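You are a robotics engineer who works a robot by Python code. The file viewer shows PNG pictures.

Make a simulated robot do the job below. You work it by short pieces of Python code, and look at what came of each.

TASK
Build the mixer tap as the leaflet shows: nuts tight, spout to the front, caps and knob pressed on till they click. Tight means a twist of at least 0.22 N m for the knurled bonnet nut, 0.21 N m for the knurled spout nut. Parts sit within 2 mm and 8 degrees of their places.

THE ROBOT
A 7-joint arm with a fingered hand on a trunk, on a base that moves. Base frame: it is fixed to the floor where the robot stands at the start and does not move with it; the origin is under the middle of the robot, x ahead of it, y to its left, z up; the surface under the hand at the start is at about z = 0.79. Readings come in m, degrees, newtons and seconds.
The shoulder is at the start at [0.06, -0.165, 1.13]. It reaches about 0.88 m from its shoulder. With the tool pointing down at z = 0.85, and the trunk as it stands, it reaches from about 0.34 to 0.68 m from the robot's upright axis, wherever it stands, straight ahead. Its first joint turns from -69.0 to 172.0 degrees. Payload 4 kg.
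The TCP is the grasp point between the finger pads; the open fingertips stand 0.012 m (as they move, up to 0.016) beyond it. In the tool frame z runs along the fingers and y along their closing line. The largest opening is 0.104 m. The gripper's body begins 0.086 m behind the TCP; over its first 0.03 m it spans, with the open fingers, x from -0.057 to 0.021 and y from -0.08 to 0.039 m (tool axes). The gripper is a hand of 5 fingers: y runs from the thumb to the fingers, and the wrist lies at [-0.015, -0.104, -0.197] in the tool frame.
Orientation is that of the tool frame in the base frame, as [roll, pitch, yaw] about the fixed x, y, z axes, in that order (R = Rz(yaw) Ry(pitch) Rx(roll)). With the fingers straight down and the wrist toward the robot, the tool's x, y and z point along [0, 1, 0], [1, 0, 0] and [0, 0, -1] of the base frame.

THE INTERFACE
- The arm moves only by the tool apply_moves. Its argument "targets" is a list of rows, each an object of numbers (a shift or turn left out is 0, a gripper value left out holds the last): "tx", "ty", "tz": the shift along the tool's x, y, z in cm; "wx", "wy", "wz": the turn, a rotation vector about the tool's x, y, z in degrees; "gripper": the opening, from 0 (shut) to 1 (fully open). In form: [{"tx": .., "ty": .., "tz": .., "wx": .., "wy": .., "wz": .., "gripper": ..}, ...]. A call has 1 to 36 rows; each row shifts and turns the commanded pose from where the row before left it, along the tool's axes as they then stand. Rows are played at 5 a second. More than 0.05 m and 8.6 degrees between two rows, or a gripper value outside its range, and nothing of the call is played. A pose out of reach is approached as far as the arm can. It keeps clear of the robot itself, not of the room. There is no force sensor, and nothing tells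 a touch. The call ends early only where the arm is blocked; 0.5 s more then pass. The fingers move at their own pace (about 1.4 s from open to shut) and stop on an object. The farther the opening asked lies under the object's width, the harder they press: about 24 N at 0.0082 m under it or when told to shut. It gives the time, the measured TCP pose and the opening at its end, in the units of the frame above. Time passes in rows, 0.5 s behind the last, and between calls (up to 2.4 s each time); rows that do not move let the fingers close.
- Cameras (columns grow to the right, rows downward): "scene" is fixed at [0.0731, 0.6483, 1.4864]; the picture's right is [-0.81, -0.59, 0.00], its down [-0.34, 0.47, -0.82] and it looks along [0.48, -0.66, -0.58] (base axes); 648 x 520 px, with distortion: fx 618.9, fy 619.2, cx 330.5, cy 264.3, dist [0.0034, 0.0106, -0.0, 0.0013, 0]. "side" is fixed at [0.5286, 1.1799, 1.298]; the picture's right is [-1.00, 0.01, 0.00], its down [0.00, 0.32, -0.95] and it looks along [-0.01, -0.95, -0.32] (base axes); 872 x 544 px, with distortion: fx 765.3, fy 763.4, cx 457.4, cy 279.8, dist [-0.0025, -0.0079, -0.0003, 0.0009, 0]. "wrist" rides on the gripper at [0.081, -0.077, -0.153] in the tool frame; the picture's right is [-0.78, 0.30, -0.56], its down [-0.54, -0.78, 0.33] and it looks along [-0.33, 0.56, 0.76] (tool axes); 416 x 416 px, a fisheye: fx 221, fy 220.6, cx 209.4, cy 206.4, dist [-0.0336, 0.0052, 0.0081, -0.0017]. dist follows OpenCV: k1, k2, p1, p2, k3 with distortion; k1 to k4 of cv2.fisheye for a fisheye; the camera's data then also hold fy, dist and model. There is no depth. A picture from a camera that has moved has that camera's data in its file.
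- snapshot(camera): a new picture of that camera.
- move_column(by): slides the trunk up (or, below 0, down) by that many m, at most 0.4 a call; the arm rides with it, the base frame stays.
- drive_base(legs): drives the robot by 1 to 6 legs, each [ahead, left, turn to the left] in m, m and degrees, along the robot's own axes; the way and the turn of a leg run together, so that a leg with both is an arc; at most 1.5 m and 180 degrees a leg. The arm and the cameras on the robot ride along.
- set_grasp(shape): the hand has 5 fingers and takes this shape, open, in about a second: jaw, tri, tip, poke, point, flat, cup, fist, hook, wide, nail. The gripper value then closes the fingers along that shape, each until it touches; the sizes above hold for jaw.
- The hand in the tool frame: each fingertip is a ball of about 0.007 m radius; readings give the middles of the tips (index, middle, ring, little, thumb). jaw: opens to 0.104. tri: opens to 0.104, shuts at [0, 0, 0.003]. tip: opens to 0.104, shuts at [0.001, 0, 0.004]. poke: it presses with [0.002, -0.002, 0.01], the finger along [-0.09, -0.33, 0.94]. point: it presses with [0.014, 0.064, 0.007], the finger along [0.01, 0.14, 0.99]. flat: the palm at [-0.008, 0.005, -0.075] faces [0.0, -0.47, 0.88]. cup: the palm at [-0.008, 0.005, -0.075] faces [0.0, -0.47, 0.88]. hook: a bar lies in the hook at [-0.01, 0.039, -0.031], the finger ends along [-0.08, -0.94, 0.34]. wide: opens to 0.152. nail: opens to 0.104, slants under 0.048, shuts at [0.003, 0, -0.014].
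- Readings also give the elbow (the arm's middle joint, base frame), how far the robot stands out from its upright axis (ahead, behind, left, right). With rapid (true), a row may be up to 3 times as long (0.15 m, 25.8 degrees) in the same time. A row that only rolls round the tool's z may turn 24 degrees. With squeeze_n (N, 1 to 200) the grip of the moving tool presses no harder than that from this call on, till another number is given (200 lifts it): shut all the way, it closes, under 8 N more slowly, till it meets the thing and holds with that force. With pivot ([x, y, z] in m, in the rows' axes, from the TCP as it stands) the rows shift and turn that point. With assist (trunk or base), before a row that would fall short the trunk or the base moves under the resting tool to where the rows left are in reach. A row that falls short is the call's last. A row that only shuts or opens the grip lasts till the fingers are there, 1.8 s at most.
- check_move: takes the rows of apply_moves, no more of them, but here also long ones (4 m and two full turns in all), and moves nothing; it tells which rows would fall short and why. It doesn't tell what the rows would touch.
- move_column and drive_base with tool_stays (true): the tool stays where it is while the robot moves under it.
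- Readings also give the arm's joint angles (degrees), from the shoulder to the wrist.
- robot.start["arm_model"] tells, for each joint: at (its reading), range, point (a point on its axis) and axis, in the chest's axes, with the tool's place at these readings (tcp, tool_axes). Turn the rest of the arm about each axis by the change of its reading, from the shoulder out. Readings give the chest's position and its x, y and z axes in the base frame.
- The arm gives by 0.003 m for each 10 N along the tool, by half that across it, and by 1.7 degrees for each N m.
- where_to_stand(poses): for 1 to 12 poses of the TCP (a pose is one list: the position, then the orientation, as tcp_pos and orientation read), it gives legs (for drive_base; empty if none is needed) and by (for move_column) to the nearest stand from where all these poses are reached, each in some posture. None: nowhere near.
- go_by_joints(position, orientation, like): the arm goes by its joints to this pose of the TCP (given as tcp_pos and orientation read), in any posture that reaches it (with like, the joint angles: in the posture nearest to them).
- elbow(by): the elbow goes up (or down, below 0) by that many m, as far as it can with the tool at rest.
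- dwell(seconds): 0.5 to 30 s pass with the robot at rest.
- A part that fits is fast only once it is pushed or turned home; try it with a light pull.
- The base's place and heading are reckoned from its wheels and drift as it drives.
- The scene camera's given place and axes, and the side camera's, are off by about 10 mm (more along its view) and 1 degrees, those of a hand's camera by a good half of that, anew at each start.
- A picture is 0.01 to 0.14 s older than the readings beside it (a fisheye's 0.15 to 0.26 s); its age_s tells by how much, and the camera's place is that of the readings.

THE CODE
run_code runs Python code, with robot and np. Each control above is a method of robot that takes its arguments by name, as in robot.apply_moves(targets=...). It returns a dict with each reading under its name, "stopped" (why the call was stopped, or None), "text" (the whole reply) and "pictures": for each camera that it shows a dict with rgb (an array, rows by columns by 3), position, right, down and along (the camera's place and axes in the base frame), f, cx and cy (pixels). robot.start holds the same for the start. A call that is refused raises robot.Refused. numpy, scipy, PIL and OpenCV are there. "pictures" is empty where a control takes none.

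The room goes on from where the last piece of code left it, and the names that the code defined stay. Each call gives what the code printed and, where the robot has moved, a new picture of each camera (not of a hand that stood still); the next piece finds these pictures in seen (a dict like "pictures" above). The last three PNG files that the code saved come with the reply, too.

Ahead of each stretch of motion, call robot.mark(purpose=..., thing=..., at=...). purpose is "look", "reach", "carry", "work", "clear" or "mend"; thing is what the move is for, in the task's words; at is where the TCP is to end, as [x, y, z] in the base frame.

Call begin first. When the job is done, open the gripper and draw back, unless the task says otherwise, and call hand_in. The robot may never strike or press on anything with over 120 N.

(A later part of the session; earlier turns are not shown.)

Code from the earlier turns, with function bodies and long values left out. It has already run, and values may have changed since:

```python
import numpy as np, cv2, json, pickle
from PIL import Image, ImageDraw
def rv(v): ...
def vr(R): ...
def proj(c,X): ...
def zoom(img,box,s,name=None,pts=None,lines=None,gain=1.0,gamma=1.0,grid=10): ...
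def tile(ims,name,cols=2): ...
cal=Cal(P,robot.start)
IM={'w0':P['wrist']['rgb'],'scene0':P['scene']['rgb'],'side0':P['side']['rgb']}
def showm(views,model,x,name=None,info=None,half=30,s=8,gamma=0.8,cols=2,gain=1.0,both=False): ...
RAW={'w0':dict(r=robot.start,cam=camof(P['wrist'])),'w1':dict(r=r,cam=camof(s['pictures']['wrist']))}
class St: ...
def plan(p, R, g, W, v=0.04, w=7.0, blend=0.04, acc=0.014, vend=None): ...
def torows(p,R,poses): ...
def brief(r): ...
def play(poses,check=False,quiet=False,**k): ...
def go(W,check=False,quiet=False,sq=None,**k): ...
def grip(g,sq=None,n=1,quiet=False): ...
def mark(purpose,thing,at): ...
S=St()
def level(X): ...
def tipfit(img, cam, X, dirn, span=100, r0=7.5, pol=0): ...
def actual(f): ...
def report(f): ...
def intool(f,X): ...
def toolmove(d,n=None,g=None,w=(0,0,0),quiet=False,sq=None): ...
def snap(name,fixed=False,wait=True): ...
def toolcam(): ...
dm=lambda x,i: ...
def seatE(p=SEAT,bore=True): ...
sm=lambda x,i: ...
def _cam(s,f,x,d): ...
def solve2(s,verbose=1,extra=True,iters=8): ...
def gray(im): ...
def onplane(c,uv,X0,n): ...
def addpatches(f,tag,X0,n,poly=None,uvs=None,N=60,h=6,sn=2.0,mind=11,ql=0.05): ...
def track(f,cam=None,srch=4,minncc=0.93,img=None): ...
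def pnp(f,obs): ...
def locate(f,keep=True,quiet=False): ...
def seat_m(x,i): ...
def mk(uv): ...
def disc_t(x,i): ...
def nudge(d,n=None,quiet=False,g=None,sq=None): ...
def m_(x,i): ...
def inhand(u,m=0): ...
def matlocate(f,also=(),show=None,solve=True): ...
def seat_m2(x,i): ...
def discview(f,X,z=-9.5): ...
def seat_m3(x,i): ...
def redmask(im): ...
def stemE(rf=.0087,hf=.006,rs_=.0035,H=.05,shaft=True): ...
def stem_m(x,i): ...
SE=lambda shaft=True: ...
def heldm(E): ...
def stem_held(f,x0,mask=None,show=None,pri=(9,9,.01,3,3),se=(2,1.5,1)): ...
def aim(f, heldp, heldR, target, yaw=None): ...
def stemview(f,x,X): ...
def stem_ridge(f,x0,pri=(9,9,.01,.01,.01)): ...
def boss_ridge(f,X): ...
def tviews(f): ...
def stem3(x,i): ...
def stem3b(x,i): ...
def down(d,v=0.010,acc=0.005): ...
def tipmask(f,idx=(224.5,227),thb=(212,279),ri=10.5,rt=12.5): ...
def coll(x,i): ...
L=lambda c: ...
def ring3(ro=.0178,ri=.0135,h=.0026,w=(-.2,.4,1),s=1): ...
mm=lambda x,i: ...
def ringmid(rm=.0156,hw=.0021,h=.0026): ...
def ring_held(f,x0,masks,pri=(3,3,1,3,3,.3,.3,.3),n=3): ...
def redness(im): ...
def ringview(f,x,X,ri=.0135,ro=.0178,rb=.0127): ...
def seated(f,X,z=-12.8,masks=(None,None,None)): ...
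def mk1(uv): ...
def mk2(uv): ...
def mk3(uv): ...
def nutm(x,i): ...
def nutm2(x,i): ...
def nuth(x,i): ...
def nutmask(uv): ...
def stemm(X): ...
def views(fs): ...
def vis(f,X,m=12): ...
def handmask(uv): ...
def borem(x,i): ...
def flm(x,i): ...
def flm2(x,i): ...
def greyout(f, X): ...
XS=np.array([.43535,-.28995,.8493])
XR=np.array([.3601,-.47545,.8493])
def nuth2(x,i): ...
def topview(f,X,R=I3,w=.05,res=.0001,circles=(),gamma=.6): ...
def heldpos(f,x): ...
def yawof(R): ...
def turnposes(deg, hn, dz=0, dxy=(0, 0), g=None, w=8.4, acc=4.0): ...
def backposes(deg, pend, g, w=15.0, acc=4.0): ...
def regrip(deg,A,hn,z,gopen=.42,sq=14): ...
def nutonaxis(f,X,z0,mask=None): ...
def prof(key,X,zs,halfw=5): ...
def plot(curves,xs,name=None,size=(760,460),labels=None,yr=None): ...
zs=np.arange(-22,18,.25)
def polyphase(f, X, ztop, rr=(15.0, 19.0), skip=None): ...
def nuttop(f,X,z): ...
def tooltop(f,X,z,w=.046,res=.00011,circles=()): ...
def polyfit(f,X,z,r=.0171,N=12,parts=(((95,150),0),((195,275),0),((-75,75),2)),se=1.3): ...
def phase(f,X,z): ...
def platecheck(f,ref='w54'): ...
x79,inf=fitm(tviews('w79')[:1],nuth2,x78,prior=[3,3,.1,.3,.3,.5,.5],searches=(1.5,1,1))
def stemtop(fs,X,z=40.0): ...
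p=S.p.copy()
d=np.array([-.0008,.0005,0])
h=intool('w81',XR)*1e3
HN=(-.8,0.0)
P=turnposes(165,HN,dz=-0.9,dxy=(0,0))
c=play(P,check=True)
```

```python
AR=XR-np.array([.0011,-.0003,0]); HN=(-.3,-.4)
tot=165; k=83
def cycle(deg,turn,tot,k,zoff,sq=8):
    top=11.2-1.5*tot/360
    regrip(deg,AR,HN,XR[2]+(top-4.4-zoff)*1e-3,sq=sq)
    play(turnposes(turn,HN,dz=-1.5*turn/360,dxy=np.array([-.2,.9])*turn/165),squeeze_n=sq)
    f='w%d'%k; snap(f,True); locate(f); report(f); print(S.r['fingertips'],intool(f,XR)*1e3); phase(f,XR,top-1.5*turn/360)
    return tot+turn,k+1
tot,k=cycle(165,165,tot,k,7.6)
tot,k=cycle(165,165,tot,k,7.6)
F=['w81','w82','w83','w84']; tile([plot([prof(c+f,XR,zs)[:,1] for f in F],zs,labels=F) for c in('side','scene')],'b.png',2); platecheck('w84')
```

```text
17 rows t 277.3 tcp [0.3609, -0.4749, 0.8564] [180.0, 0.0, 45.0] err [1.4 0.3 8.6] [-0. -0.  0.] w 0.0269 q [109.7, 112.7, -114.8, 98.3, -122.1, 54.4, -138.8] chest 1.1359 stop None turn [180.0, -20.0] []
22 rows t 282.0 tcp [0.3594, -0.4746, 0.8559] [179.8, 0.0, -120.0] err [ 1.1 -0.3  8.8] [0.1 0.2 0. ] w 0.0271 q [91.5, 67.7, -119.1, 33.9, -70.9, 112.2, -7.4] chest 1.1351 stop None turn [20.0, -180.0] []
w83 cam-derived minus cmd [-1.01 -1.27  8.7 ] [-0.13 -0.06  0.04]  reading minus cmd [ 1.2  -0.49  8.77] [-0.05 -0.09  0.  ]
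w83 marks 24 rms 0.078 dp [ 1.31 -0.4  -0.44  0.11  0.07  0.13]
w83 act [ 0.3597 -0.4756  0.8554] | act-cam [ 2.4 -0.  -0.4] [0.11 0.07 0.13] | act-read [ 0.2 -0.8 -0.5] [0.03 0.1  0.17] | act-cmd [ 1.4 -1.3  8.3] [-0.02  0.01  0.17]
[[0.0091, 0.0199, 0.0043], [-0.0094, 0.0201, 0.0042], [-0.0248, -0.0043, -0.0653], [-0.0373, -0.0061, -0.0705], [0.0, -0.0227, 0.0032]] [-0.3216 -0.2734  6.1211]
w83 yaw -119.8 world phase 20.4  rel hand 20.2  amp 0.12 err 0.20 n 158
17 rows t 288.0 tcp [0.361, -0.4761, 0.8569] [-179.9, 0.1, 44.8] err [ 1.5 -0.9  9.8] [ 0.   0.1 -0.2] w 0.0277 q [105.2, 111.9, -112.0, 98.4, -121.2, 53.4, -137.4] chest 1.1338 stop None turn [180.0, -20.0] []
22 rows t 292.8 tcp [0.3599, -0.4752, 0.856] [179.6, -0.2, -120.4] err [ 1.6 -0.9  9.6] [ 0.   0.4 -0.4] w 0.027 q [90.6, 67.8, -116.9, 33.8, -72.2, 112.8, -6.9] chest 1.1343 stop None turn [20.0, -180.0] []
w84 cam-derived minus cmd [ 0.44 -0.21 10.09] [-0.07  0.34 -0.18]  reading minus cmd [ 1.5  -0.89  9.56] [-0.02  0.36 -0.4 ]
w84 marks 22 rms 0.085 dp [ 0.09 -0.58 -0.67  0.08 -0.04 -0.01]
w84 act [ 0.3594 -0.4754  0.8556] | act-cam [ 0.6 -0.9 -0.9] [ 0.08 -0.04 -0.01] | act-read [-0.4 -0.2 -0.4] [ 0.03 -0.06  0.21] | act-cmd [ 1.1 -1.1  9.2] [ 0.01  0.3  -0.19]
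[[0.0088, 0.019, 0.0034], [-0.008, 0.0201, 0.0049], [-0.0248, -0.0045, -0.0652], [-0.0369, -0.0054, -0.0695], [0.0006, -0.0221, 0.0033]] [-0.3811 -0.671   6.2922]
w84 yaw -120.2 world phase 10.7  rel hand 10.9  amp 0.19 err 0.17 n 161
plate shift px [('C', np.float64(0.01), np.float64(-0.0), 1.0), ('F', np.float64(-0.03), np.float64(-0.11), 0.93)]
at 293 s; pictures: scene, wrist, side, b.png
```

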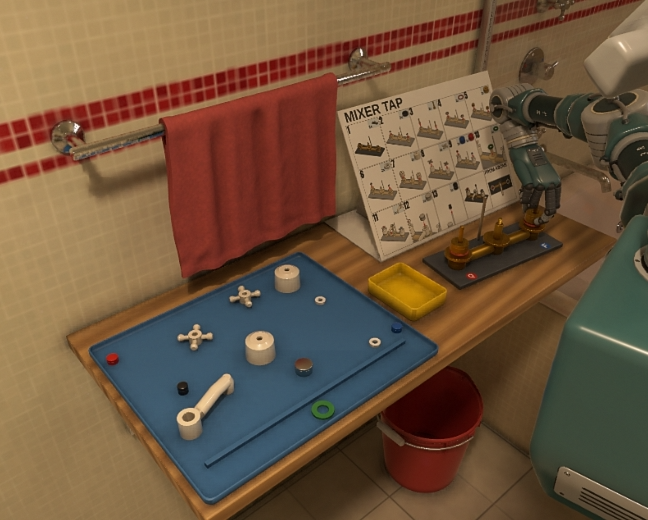

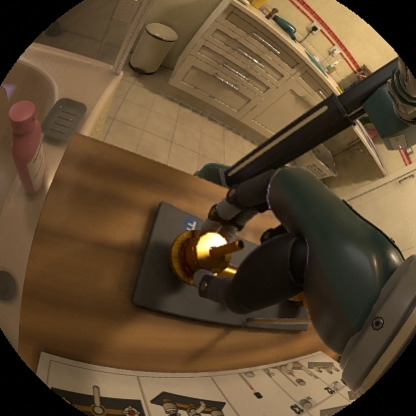

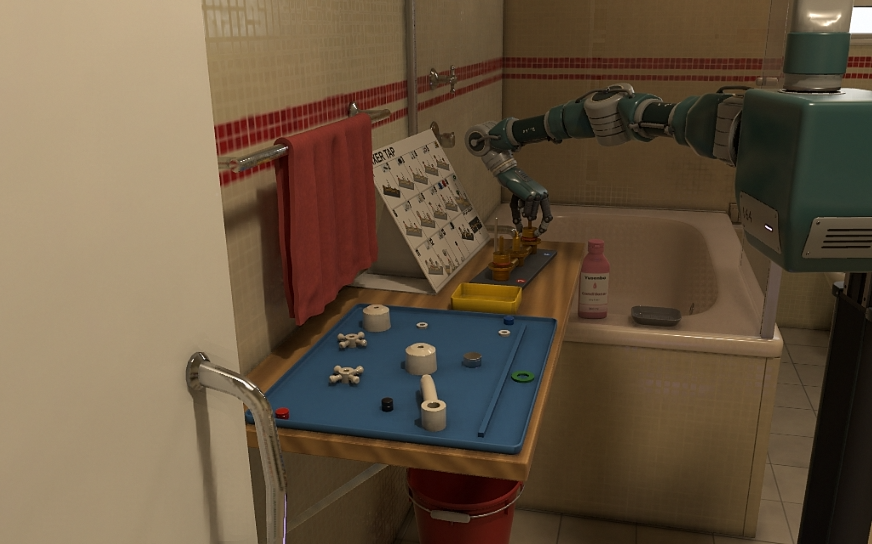

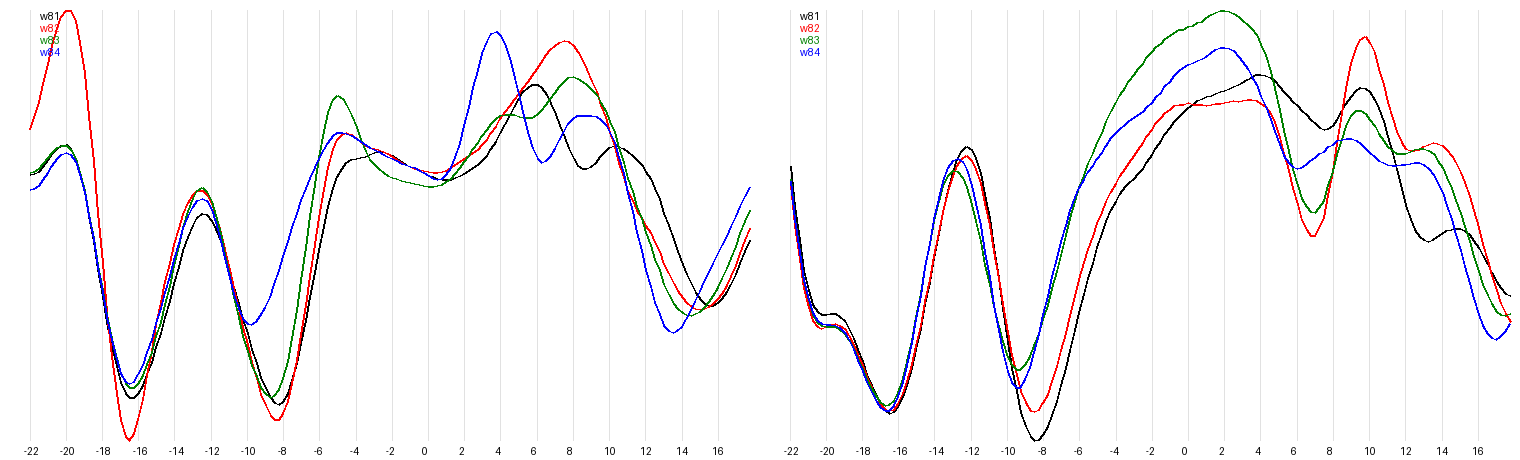

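```python
def zoffset(f): return (actual(f)[0]-RAW[f]['cmd'][0])[2]*1e3
for i in range(3):
    tot,k=cycle(165,165,tot,k,zoffset('w%d'%(k-1))+.5)
print(tot)
F=['w81','w84','w85','w86','w87']; tile([plot([prof(c+f,XR,zs)[:,1] for f in F],zs,labels=F) for c in('side','scene')],'b.png',2); platecheck('w87')
```

```text
17 rows t 299.2 tcp [0.3606, -0.476, 0.8545] [179.8, 0.3, 44.7] err [ 1.1 -0.8 10.1] [-0.4  0.1 -0.3] w 0.0282 q [107.1, 112.3, -113.5, 98.5, -122.2, 53.6, -137.5] chest 1.1336 stop None turn [180.0, -20.0] []
22 rows t 304.1 tcp [0.3616, -0.4746, 0.8536] [179.7, -0.2, -120.3] err [ 3.3 -0.3  9.9] [-0.   0.4 -0.3] w 0.0272 q [89.1, 67.6, -115.0, 33.1, -72.9, 112.8, -7.2] chest 1.135 stop None turn [20.0, -180.0] []
w85 cam-derived minus cmd [ 0.55 -0.88 10.76] [ 0.08  0.21 -0.2 ]  reading minus cmd [ 3.2  -0.29  9.91] [-0.02  0.36 -0.3 ]
w85 marks 20 rms 0.079 dp [ 0.4  -0.24 -0.28  0.01  0.02  0.06]
w85 act [ 0.3606 -0.4751  0.8537] | act-cam [ 1.7  0.1 -0.7] [0.01 0.02 0.06] | act-read [-0.9 -0.5  0.1] [ 0.11 -0.13  0.16] | act-cmd [ 2.3 -0.8 10.1] [ 0.09  0.23 -0.14]
[[0.0085, 0.02, 0.0043], [-0.0089, 0.0198, 0.0042], [-0.0248, -0.0043, -0.0646], [-0.0373, -0.0059, -0.0697], [0.0005, -0.0228, 0.003]] [0.5085 0.2377 4.4446]
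w85 yaw -120.1 world phase 24.9  rel hand 25.0  amp 0.15 err 0.18 n 143
17 rows t 310.5 tcp [0.3609, -0.4744, 0.853] [179.6, 0.2, 44.7] err [ 1.4  0.8 10.2] [-0.4 -0.1 -0.3] w 0.0277 q [108.2, 112.4, -114.6, 98.5, -122.8, 53.7, -137.3] chest 1.1354 stop None turn [180.0, -20.0] []
22 rows t 315.6 tcp [0.3606, -0.4745, 0.8525] [-180.0, -0.2, -120.3] err [ 2.3 -0.2 10.4] [-0.2  0.1 -0.3] w 0.0258 q [89.6, 67.8, -116.3, 33.5, -72.1, 112.0, -7.2] chest 1.1367 stop None turn [20.0, -180.0] []
w86 cam-derived minus cmd [ 0.38 -1.71  9.44] [-0.17 -0.06 -0.1 ]  reading minus cmd [ 2.3  -0.29 10.39] [ 0.  -0.  -0.2]
w86 marks 20 rms 0.098 dp [ 0.26 -0.75  0.1   0.1  -0.04 -0.  ]
w86 act [ 0.3599 -0.4761  0.8521] | act-cam [ 1.2 -0.   0.6] [ 0.1  -0.04 -0.  ] | act-read [-0.7 -1.5 -0.4] [-0.07 -0.1   0.1 ] | act-cmd [ 1.6 -1.8 10. ] [-0.07 -0.1  -0.1 ]
[[0.0098, 0.0192, 0.0041], [-0.0092, 0.021, 0.0038], [-0.0249, -0.0052, -0.0655], [-0.0368, -0.0051, -0.0703], [0.0003, -0.0225, 0.0028]] [-0.6318  0.1369  2.8212]
w86 yaw -120.1 world phase 14.0  rel hand 14.1  amp 0.17 err 0.16 n 142
17 rows t 322.0 tcp [0.3606, -0.4775, 0.8538] [179.9, 0.1, 44.7] err [ 1.1 -2.3 11.6] [-0.1  0.  -0.3] w 0.0285 q [104.3, 111.8, -112.2, 98.3, -121.4, 52.2, -137.0] chest 1.1336 stop None turn [180.0, -20.0] []
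22 rows t 326.9 tcp [0.3604, -0.4756, 0.8537] [179.9, -0.2, -120.5] err [ 2.1 -1.3 12.2] [-0.1  0.2 -0.5] w 0.0286 q [90.2, 67.8, -116.7, 33.7, -72.0, 112.3, -6.9] chest 1.1336 stop None turn [20.0, -180.0] []
w87 cam-derived minus cmd [ 0.59 -0.21 11.3 ] [-0.07  0.21 -0.18]  reading minus cmd [ 2.   -1.09 12.34] [-0.12  0.19 -0.4 ]
w87 marks 22 rms 0.091 dp [ 0.35 -0.8  -0.62  0.02 -0.04 -0.06]
w87 act [ 0.3599 -0.4758  0.8527] | act-cam [ 1.1 -1.2 -0.1] [ 0.02 -0.04 -0.06] | act-read [-0.4 -0.4 -1.1] [ 0.07 -0.02  0.17] | act-cmd [ 1.6 -1.4 11.2] [-0.05  0.17 -0.23]
[[0.0089, 0.0201, 0.0041], [-0.0089, 0.0203, 0.0039], [-0.0253, -0.0044, -0.0665], [-0.0368, -0.0059, -0.0697], [0.0007, -0.0232, 0.0034]] [-0.3516  0.0143  3.3595]
w87 yaw -120.2 world phase 2.8  rel hand 3.0  amp 0.20 err 0.13 n 131
990
plate shift px [('C', np.float64(0.01), np.float64(-0.01), 1.0), ('F', np.float64(-0.03), np.float64(-0.11), 0.93)]
at 327 s; pictures: scene, wrist, side, b.png
```

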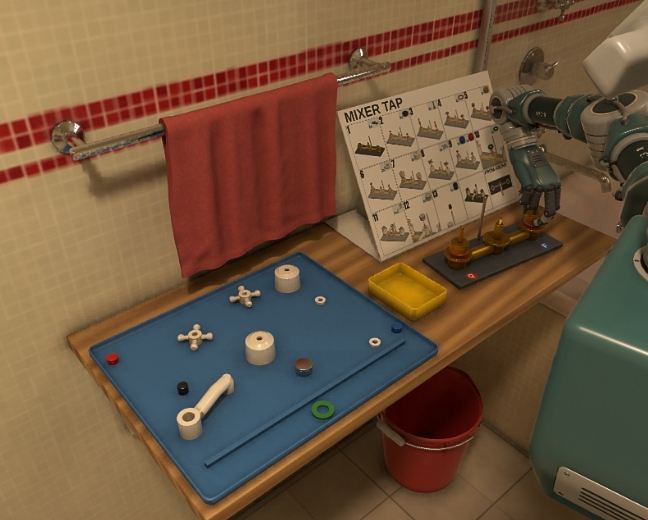

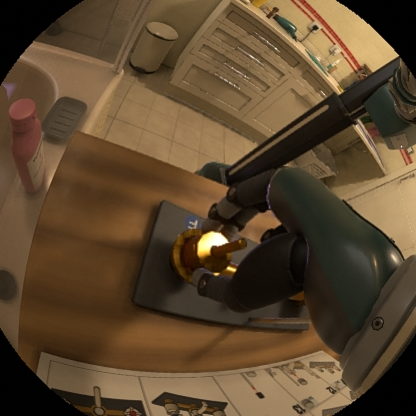

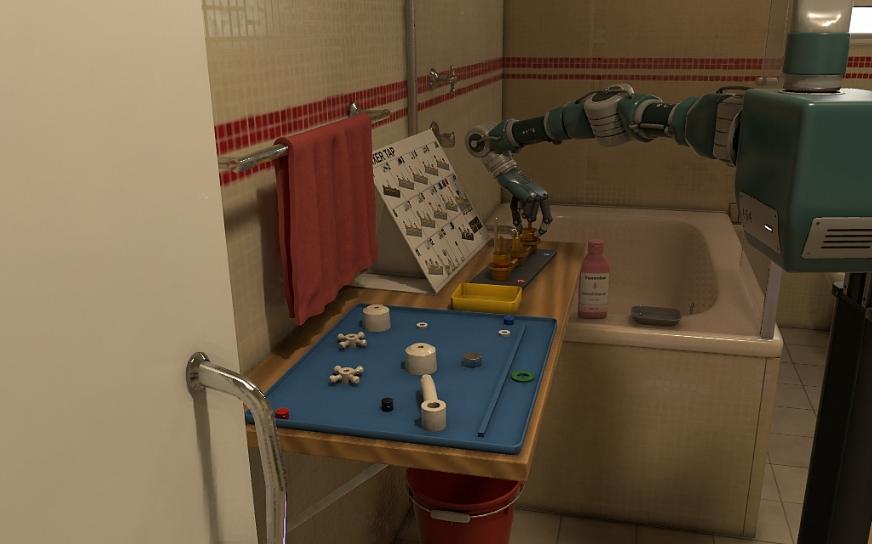

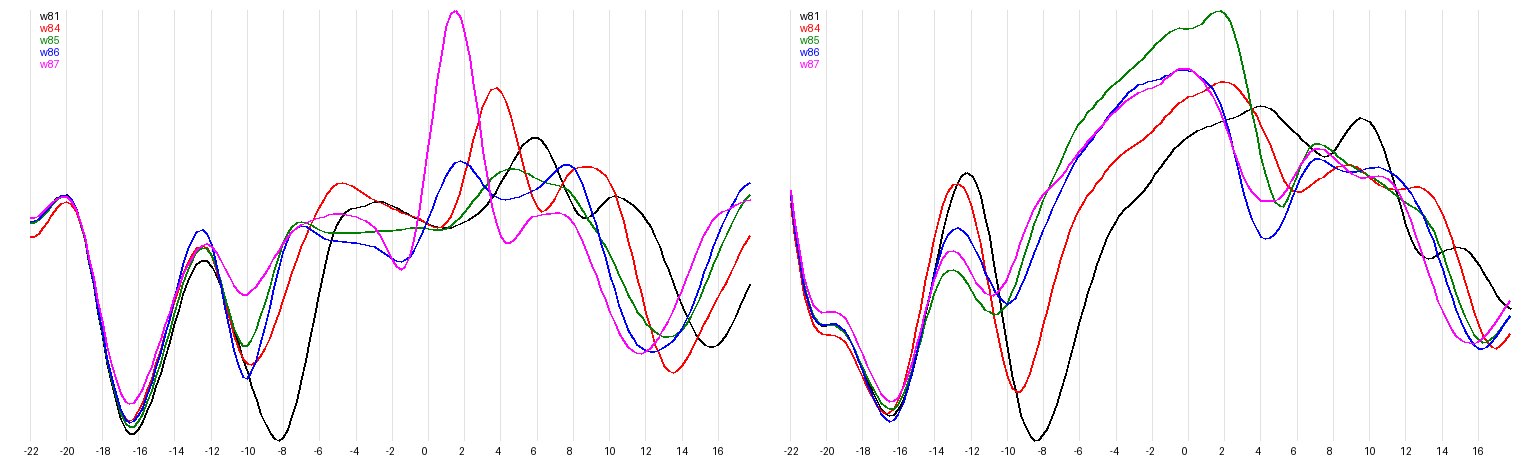

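```python
tot,k=cycle(165,135,tot,k,zoffset('w87')+.8,sq=22); platecheck('w%d'%(k-1))
```

```text
17 rows t 333.1 tcp [0.3611, -0.4749, 0.8518] [-180.0, 0.0, 44.9] err [ 1.6  0.3 11.8] [ 0.   0.  -0.1] w 0.0246 q [106.6, 112.1, -114.0, 98.2, -122.0, 52.7, -137.4] chest 1.1367 stop None turn [180.0, -20.0] []
18 rows t 337.1 tcp [0.3603, -0.4763, 0.8515] [179.9, -0.2, -89.6] err [ 1.9 -1.6 12.1] [-0.2  0.1  0.4] w 0.0227 q [92.7, 74.6, -112.2, 54.8, -92.0, 108.9, -22.3] chest 1.1366 stop None turn [50.0, -150.0] []
w88 cam-derived minus cmd [ 1.46 -2.81 11.56] [-0.27  0.18  0.01]  reading minus cmd [ 1.66 -1.59 12.08] [-0.2  0.3 -0.1]
w88 marks 4 rms 0.147 dp [-0.11  0.22  0.25  0.06 -0.01  0.33]
w88 act [ 0.3599 -0.4767  0.8515] | act-cam [-0.   0.8  0.5] [ 0.06 -0.01  0.33] | act-read [-0.2 -0.4 -0. ] [-0.01 -0.13  0.43] | act-cmd [ 1.4 -2.  12.1] [-0.21  0.17  0.33]
[[0.01, 0.0185, 0.004], [-0.009, 0.0192, 0.0041], [-0.0252, -0.0041, -0.0665], [-0.0367, -0.0063, -0.0704], [-0.0013, -0.0219, 0.0031]] [-1.249  -0.2292  2.1856]
w88 yaw -89.7 world phase 21.7  rel hand 21.4  amp 0.25 err 0.25 n 149
plate shift px [('C', np.float64(0.01), np.float64(-0.01), 1.0), ('F', np.float64(-0.03), np.float64(-0.1), 0.93)]
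at 338 s; pictures: scene, wrist, side
```

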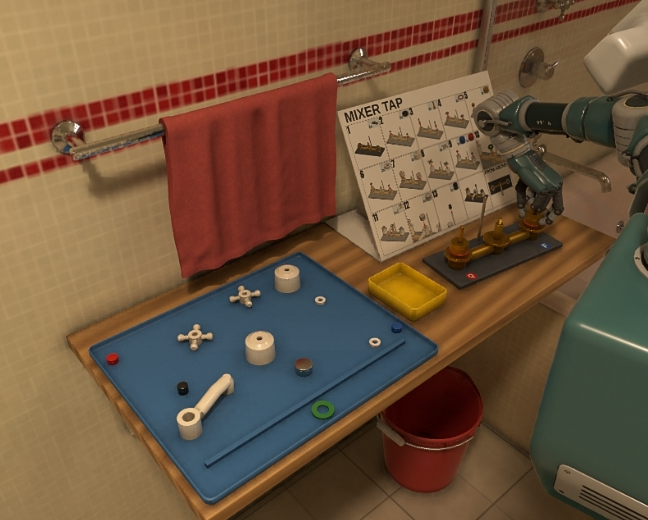

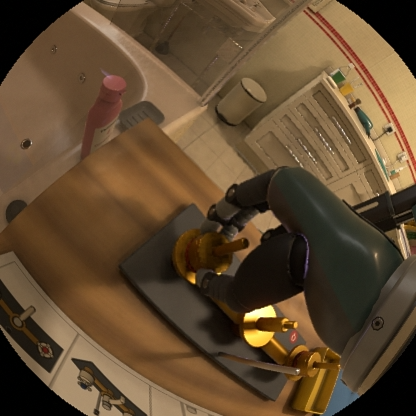

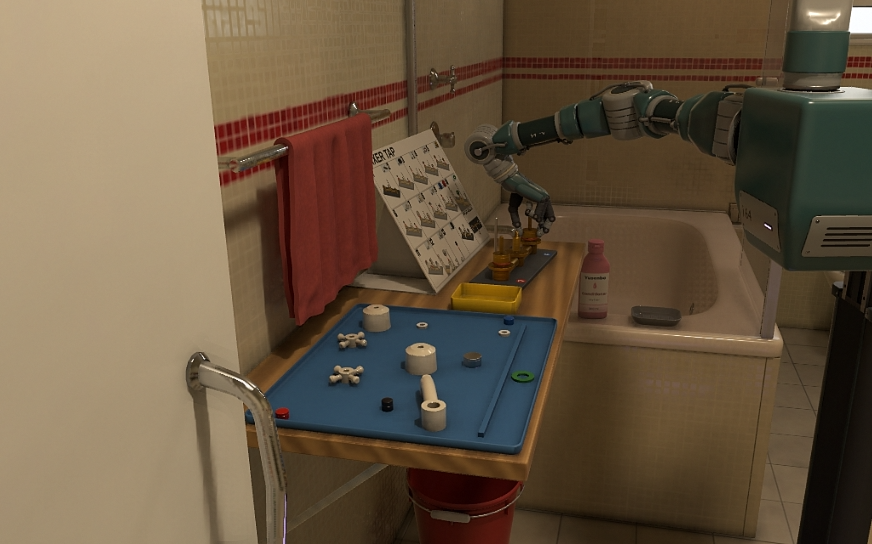

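```python
play(turnposes(38,HN,w=5.5,acc=3),squeeze_n=22)
snap('w89',True); locate('w89'); report('w89'); print(S.r['fingertips']); phase('w89',XR,6.6); platecheck('w89')
```

```text
9 rows t 339.8 tcp [0.3615, -0.4741, 0.8518] [180.0, -0.1, -127.6] err [ 3.2  0.3 12.4] [-0.1  0.1  0.4] w 0.0223 q [84.1, 67.0, -106.5, 28.6, -73.4, 114.4, -2.7] chest 1.1356 stop None turn [10.0, -190.0] []
w89 cam-derived minus cmd [ 0.61 -1.15 12.33] [-0.12 -0.07  0.32]  reading minus cmd [ 2.76  0.   12.08] [-0.12 -0.16  0.2 ]
w89 marks 20 rms 0.072 dp [ 0.4  -0.02 -0.6   0.03  0.07  0.  ]
w89 act [ 0.3604 -0.475   0.851 ] | act-cam [ 1.5  0.6 -0.7] [0.03 0.07 0.  ] | act-read [-0.7 -0.6 -0.5] [0.03 0.16 0.13] | act-cmd [ 2.1 -0.6 11.6] [-0.09 -0.    0.33]
[[0.0088, 0.0195, 0.0043], [-0.0088, 0.0196, 0.0047], [-0.0252, -0.0041, -0.0665], [-0.0367, -0.0063, -0.0704], [0.0039, -0.0215, 0.0035]]
w89 yaw -127.7 world phase 11.0  rel hand 18.6  amp 0.15 err 0.17 n 131
plate shift px [('C', np.float64(0.01), np.float64(-0.0), 1.0), ('F', np.float64(-0.03), np.float64(-0.11), 0.93)]
at 340 s; pictures: scene, wrist, side
```

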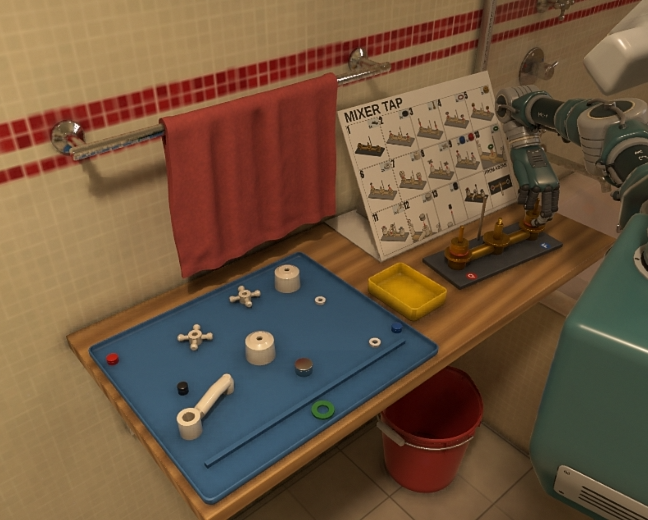

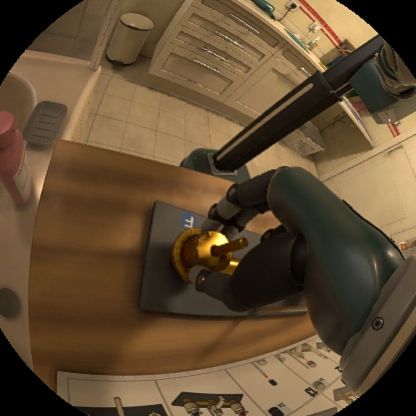

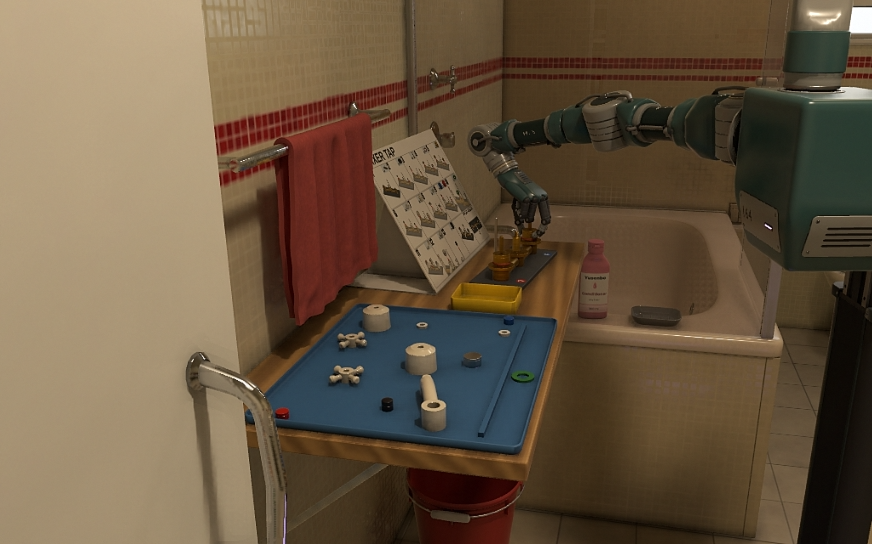

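```python
mark('clear','bonnet nut',S.p+[0,0,.011])
grip(.44,n=1)
snap('w90',True); locate('w90'); report('w90'); print(S.r['fingertips']); phase('w90',XR,6.6)
print('spring',vr(actual('w90')[1]@actual('w89')[1].T),(actual('w90')[0]-actual('w89')[0])*1e3)
F=['w87','w88','w89','w90']; tile([plot([prof(c+f,XR,zs)[:,1] for f in F]+[prof(c+'w90',XS,zs)[:,1]],zs,labels=F+['left']) for c in('side','scene')],'b.png',2)
u=proj(cal.cam('side'),XS); v=proj(cal.cam('side'),XR)
tile([zoom(IM['sidew77'],(u[0]-16,u[1]-16,u[0]+16,u[1]+16),14,gamma=.6),zoom(IM['sidew90'],(v[0]-16,v[1]-16,v[0]+16,v[1]+16),14,gamma=.6),tooltop('w90',XR,6.6)],'a.png',3)
```

```text
1 rows t 342.5 tcp [0.3579, -0.4736, 0.8526] [-179.9, -0.1, -128.1] err [-0.4  0.8 13.2] [-0.1 -0.  -0.1] w 0.0455 q [84.5, 67.9, -106.4, 30.0, -73.4, 114.3, -1.6] chest 1.1356 stop None turn [150.0, -190.0] []
w90 cam-derived minus cmd [-0.14 -0.1  12.9 ] [-0.13 -0.11 -0.06]  reading minus cmd [-0.74  0.7  13.48] [-0.14 -0.02 -0.1 ]
w90 marks 20 rms 0.083 dp [ 0.46 -0.57 -0.62  0.01  0.09  0.01]
w90 act [ 0.3584 -0.4747  0.852 ] | act-cam [ 0.2 -0.2 -0.3] [0.01 0.09 0.01] | act-read [ 0.8 -1.  -0.9] [0.01 0.01 0.05] | act-cmd [ 0.  -0.3 12.6] [-0.13 -0.01 -0.05]
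[[0.0097, 0.0299, 0.0037], [-0.009, 0.03, 0.0044], [-0.0254, -0.0065, -0.055], [-0.0356, -0.0079, -0.0619], [0.0002, -0.0315, 0.0033]]
w90 yaw -128.0 world phase 9.4  rel hand 17.4  amp 0.22 err 0.13 n 112
spring [-0.0317 -0.0119 -0.3729] [-2.0714  0.3165  0.9642]
at 343 s; pictures: scene, wrist, side, b.png, a.png
```

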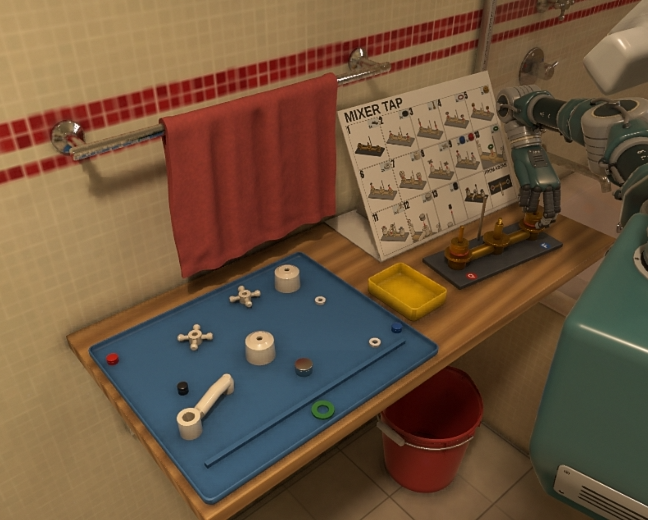

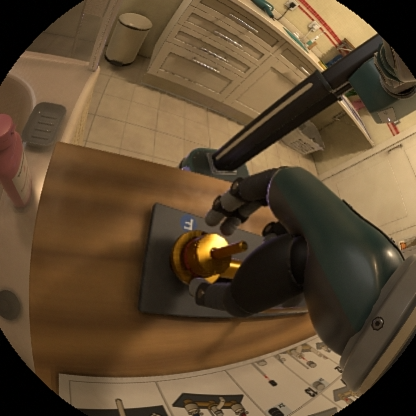

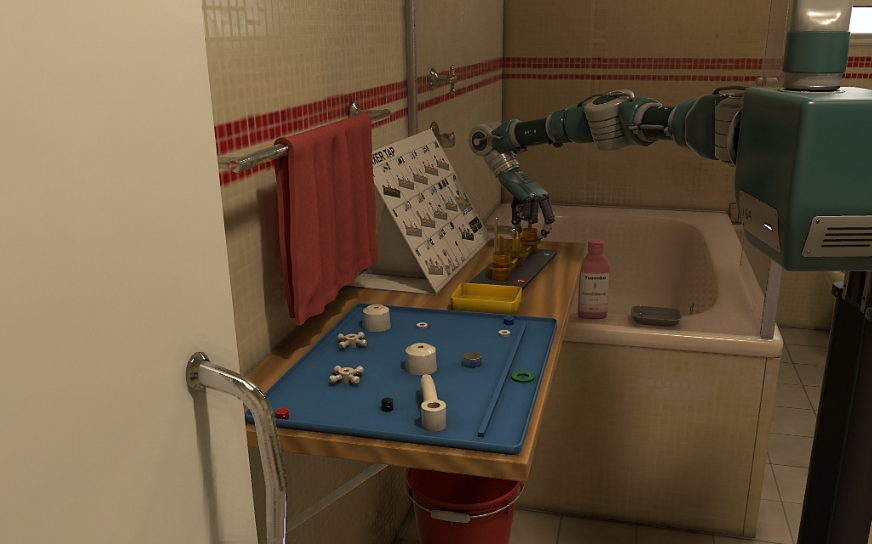

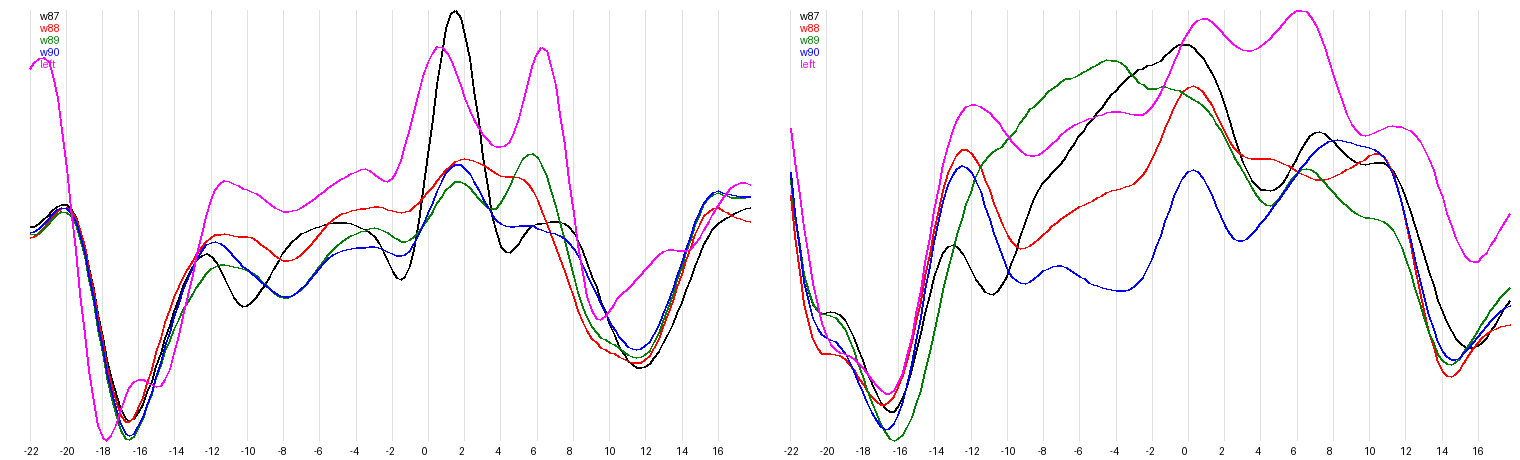

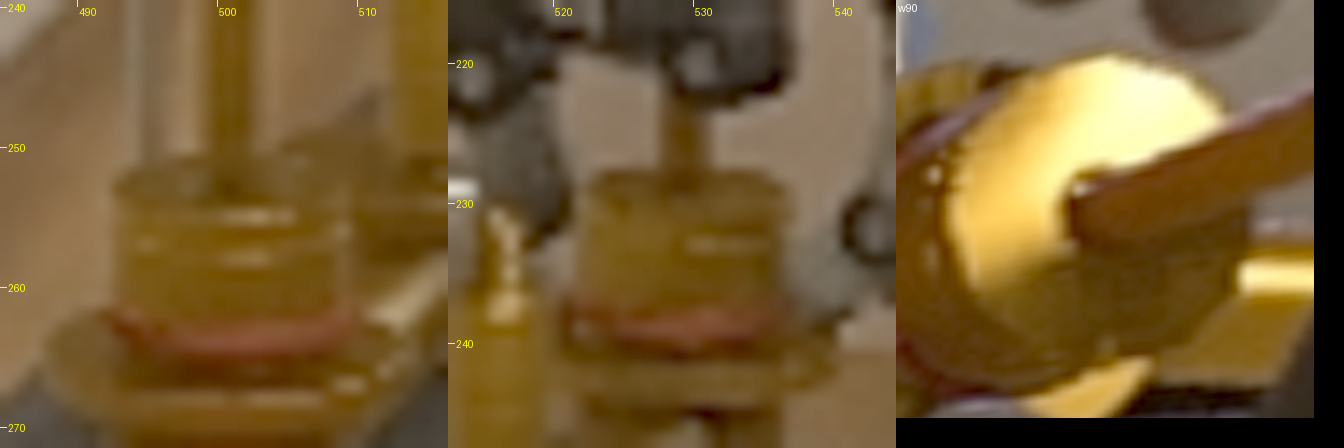

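```python
mark('work','bonnet nut',[XR[0],XR[1],.852])
AR2=XR-np.array([.0006,-.0008,0])
R1=S.R@rv([0,0,-38]); pend=np.r_[AR2[:2],.8515-.0126]-R1@(np.array([HN[0],HN[1],0])*1e-3)
play(backposes(38,pend,.44)+[(pend,R1,0)]*2,squeeze_n=24)
snap('w91',True); locate('w91'); report('w91'); print(S.r['fingertips']); phase('w91',XR,6.6)
play(turnposes(16,HN,w=5,acc=3),squeeze_n=24)
snap('w92',True); locate('w92'); report('w92'); print(S.r['fingertips']); phase('w92',XR,6.6); platecheck('w92')
```

```text
8 rows t 346.8 tcp [0.3595, -0.4735, 0.8523] [180.0, 0.1, -90.3] err [ 0.4  1.5 13.4] [ 0.1 -0.  -0.3] w 0.0218 q [90.8, 74.7, -109.4, 54.4, -92.4, 109.6, -22.1] chest 1.1356 stop None turn [50.0, -150.0] []
w91 cam-derived minus cmd [-0.98  0.92 13.7 ] [ 0.23 -0.02 -0.27]  reading minus cmd [ 0.4   1.35 13.4 ] [ 0.1 -0.  -0.4]
w91 marks 5 rms 0.069 dp [ 0.71 -0.93 -0.78  0.    0.03  0.02]
w91 act [ 0.3595 -0.4747  0.8517] | act-cam [ 1.4 -0.7 -0.9] [0.   0.03 0.02] | act-read [ 0.  -1.1 -0.6] [0.13 0.01 0.15] | act-cmd [ 0.4  0.2 12.8] [ 0.23  0.01 -0.25]
[[0.0099, 0.019, 0.0041], [-0.0095, 0.018, 0.0034], [-0.025, -0.0049, -0.0651], [-0.0372, -0.0054, -0.0699], [0.0008, -0.0222, 0.0034]]
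w91 yaw -90.3 world phase 8.6  rel hand 8.8  amp 0.06 err 0.23 n 149
5 rows t 348.7 tcp [0.3571, -0.4757, 0.8519] [179.9, -0.2, -105.9] err [-1.9 -0.9 13. ] [-0.2  0.2  0.1] w 0.0211 q [87.7, 71.4, -107.4, 43.8, -85.0, 111.8, -14.0] chest 1.1353 stop None turn [30.0, -170.0] []
w92 cam-derived minus cmd [-0.5  -1.59 11.22] [-0.31  0.06  0.31]  reading minus cmd [-2.13 -1.07 12.9 ] [-0.16  0.15  0.2 ]
w92 marks 8 rms 0.051 dp [ 1.04 -0.79  0.62  0.02 -0.08 -0.05]
w92 act [ 0.3588 -0.4769  0.8516] | act-cam [ 0.2 -0.5  1.5] [ 0.02 -0.08 -0.05] | act-read [ 1.9 -1.  -0.2] [-0.13 -0.17  0.06] | act-cmd [-0.3 -2.1 12.7] [-0.3  -0.01  0.26]
[[0.0089, 0.0175, 0.0041], [-0.0094, 0.0185, 0.0031], [-0.025, -0.0049, -0.0651], [-0.0372, -0.0054, -0.0699], [-0.0044, -0.0211, 0.0024]]
w92 yaw -105.7 world phase 11.1  rel hand 26.8  amp 0.19 err 0.14 n 143
plate shift px [('C', np.float64(0.01), np.float64(-0.01), 1.0), ('F', np.float64(-0.03), np.float64(-0.11), 0.93)]
at 349 s; pictures: scene, wrist, side
```

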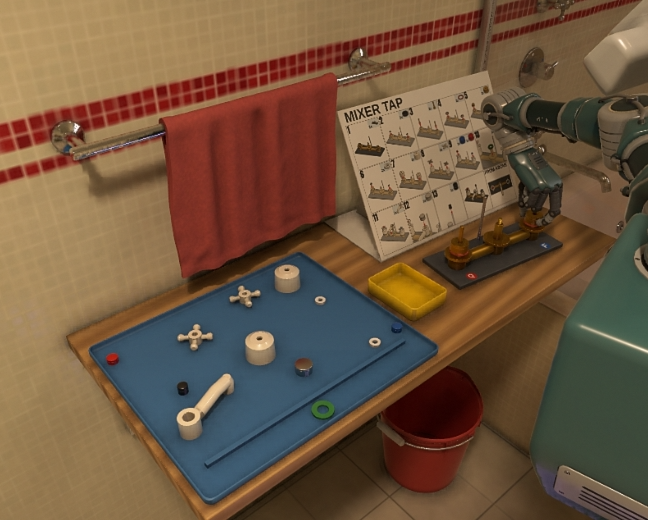

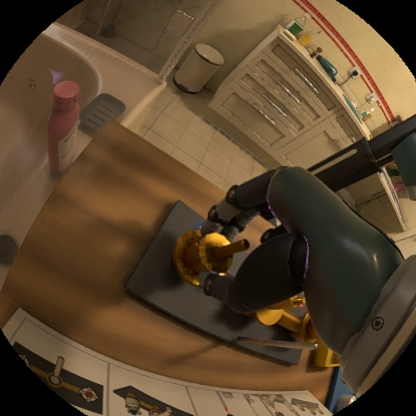

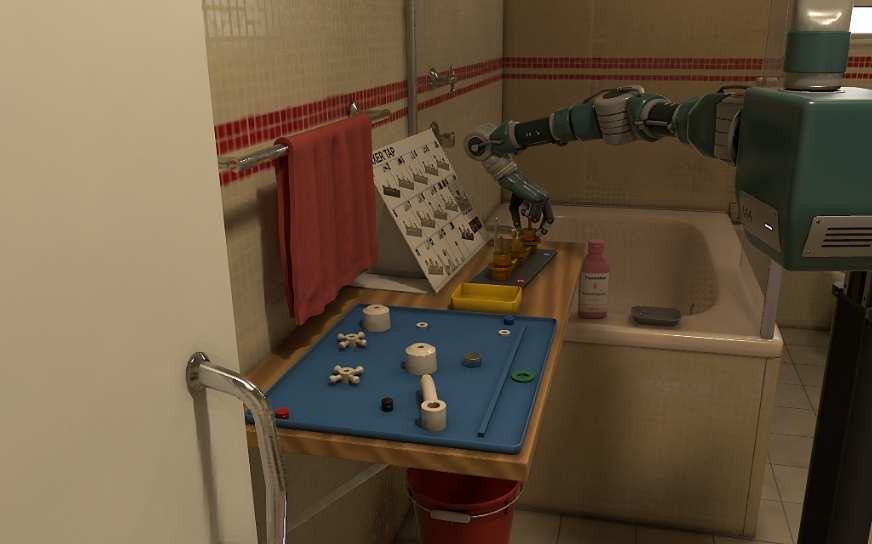

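```python
play(turnposes(12,HN,w=5,acc=3),squeeze_n=24)
snap('w93',True); locate('w93'); report('w93'); print(S.r['fingertips']); phase('w93',XR,6.6); platecheck('w93')
mark('clear','bonnet nut',S.p+[0,0,.012])
grip(.46,n=1)
snap('w94',True); locate('w94'); report('w94'); phase('w94',XR,6.6)
print('spring',vr(actual('w94')[1]@actual('w93')[1].T),(actual('w94')[0]-actual('w93')[0])*1e3)
```

```text
4 rows t 350.4 tcp [0.3603, -0.4763, 0.8519] [179.7, 0.0, -117.3] err [ 1.3 -1.6 13. ] [0.1 0.3 0.7] w 0.0211 q [85.1, 68.8, -105.7, 35.2, -79.6, 113.7, -8.5] chest 1.1352 stop None turn [20.0, -180.0] []
w93 cam-derived minus cmd [-8.08 -4.36 11.2 ] [ 0.08  0.49 -0.04]  reading minus cmd [-6.11 -2.97 10.9 ] [ 0.06  0.54 -0.1 ]
w93 marks 19 rms 0.069 dp [ 7.33  2.6   1.7   0.06 -0.17  0.86]
w93 act [ 0.3592 -0.4758  0.8517] | act-cam [8.3 3.3 1.6] [ 0.06 -0.17  0.86] | act-read [6.3 1.9 1.9] [ 0.08 -0.22  0.92] | act-cmd [ 0.2 -1.1 12.8] [0.13 0.31 0.82]
[[0.0074, 0.01, 0.0018], [-0.0091, 0.0138, 0.0022], [-0.025, -0.0049, -0.0651], [-0.0372, -0.0054, -0.0699], [0.0162, 0.0043, -0.006]]
w93 yaw -117.2 world phase 8.7  rel hand 5.9  amp 0.19 err 0.13 n 147
plate shift px [('C', np.float64(0.02), np.float64(-0.01), 1.0), ('F', np.float64(-0.11), np.float64(-0.16), 0.92)]
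1 rows t 353.3 tcp [0.3589, -0.4759, 0.8508] [179.8, 0.0, -118.0] err [-0.1 -1.2 11.9] [0.1 0.2 0. ] w 0.0495 q [84.9, 68.7, -105.6, 34.7, -79.3, 113.7, -8.1] chest 1.1355 stop None turn [20.0, -180.0] []
w94 cam-derived minus cmd [ 0.44 -1.56 11.91] [-0.02  0.07  0.05]  reading minus cmd [-0.01 -0.67 11.8 ] [0.09 0.18 0.  ]
w94 marks 19 rms 0.062 dp [ 0.01 -0.37 -0.45  0.05  0.06  0.08]
w94 act [ 0.3592 -0.4762  0.8503] | act-cam [-0.2  0.1 -0.5] [0.05 0.06 0.08] | act-read [ 0.2 -0.8 -0.4] [-0.06 -0.04  0.13] | act-cmd [ 0.2 -1.5 11.4] [0.03 0.14 0.13]
w94 yaw -117.9 world phase 10.7  rel hand 8.6  amp 0.38 err 0.17 n 82
spring [-0.1005 -0.1753 -0.6936] [-0.0094 -0.4171 -1.3513]
at 354 s; pictures: scene, wrist, side
```

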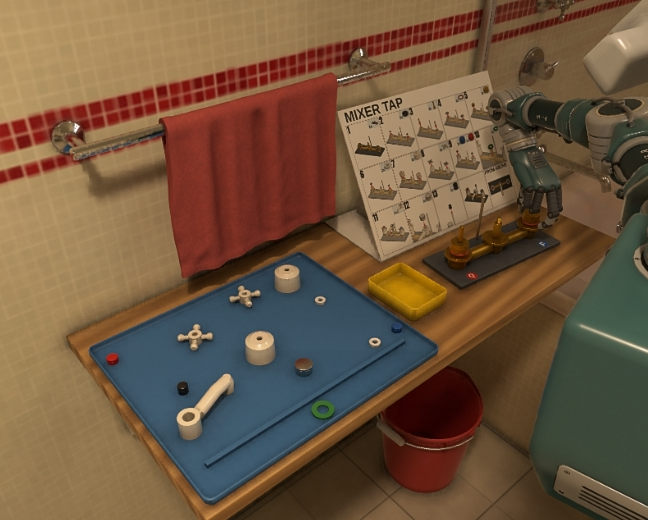

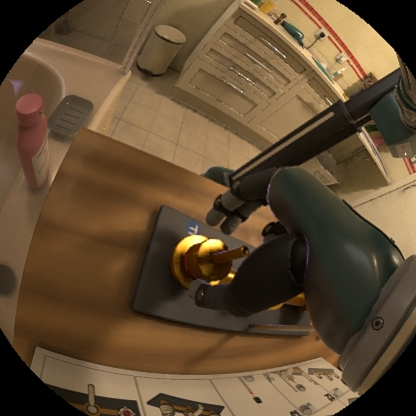

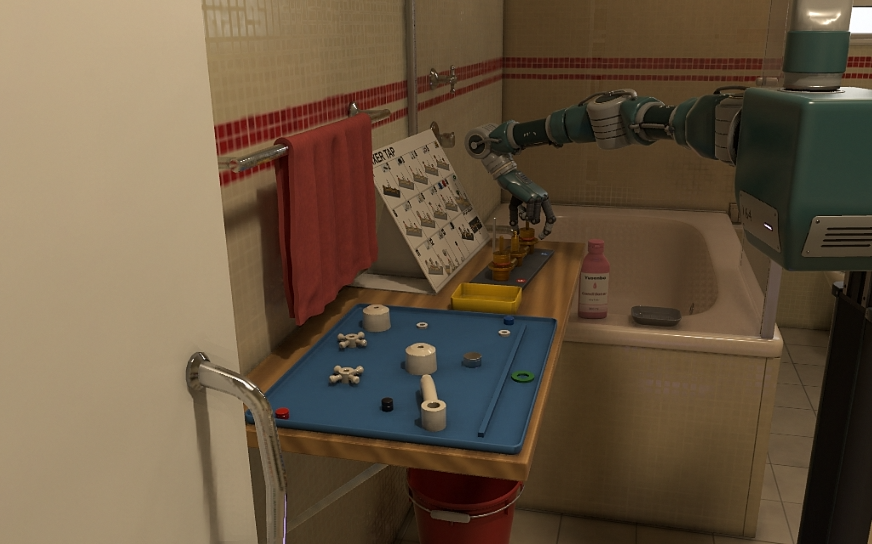

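```python
from collections import Counter
print(Counter(n.split('_')[0] for n in cal.patch)); print(Counter(o[1].split('_')[0] for o in cal.obs if o[0]=='w94'))
platecheck('w94')
tile([zoom(IM['scenew92'],(420,180,580,300),5,gamma=.7),zoom(IM['scenew94'],(420,180,580,300),5,gamma=.7),zoom(IM['sidew92'],(440,190,600,310),5,gamma=.7),zoom(IM['sidew94'],(440,190,600,310),5,gamma=.7)],'a.png',2)
tile([Image.fromarray(IM[f]).resize((624,624),Image.BICUBIC) for f in('w93','w94')],'b.png',2)
```

```text
Counter({'lf': 140, 'pl': 6, 'ty': 3})
Counter({'lf': 19})
plate shift px [('C', np.float64(0.63), np.float64(-0.13), 0.93), ('F', np.float64(-2.23), np.float64(-1.86), 0.88)]
at 354 s; pictures: a.png, b.png
```

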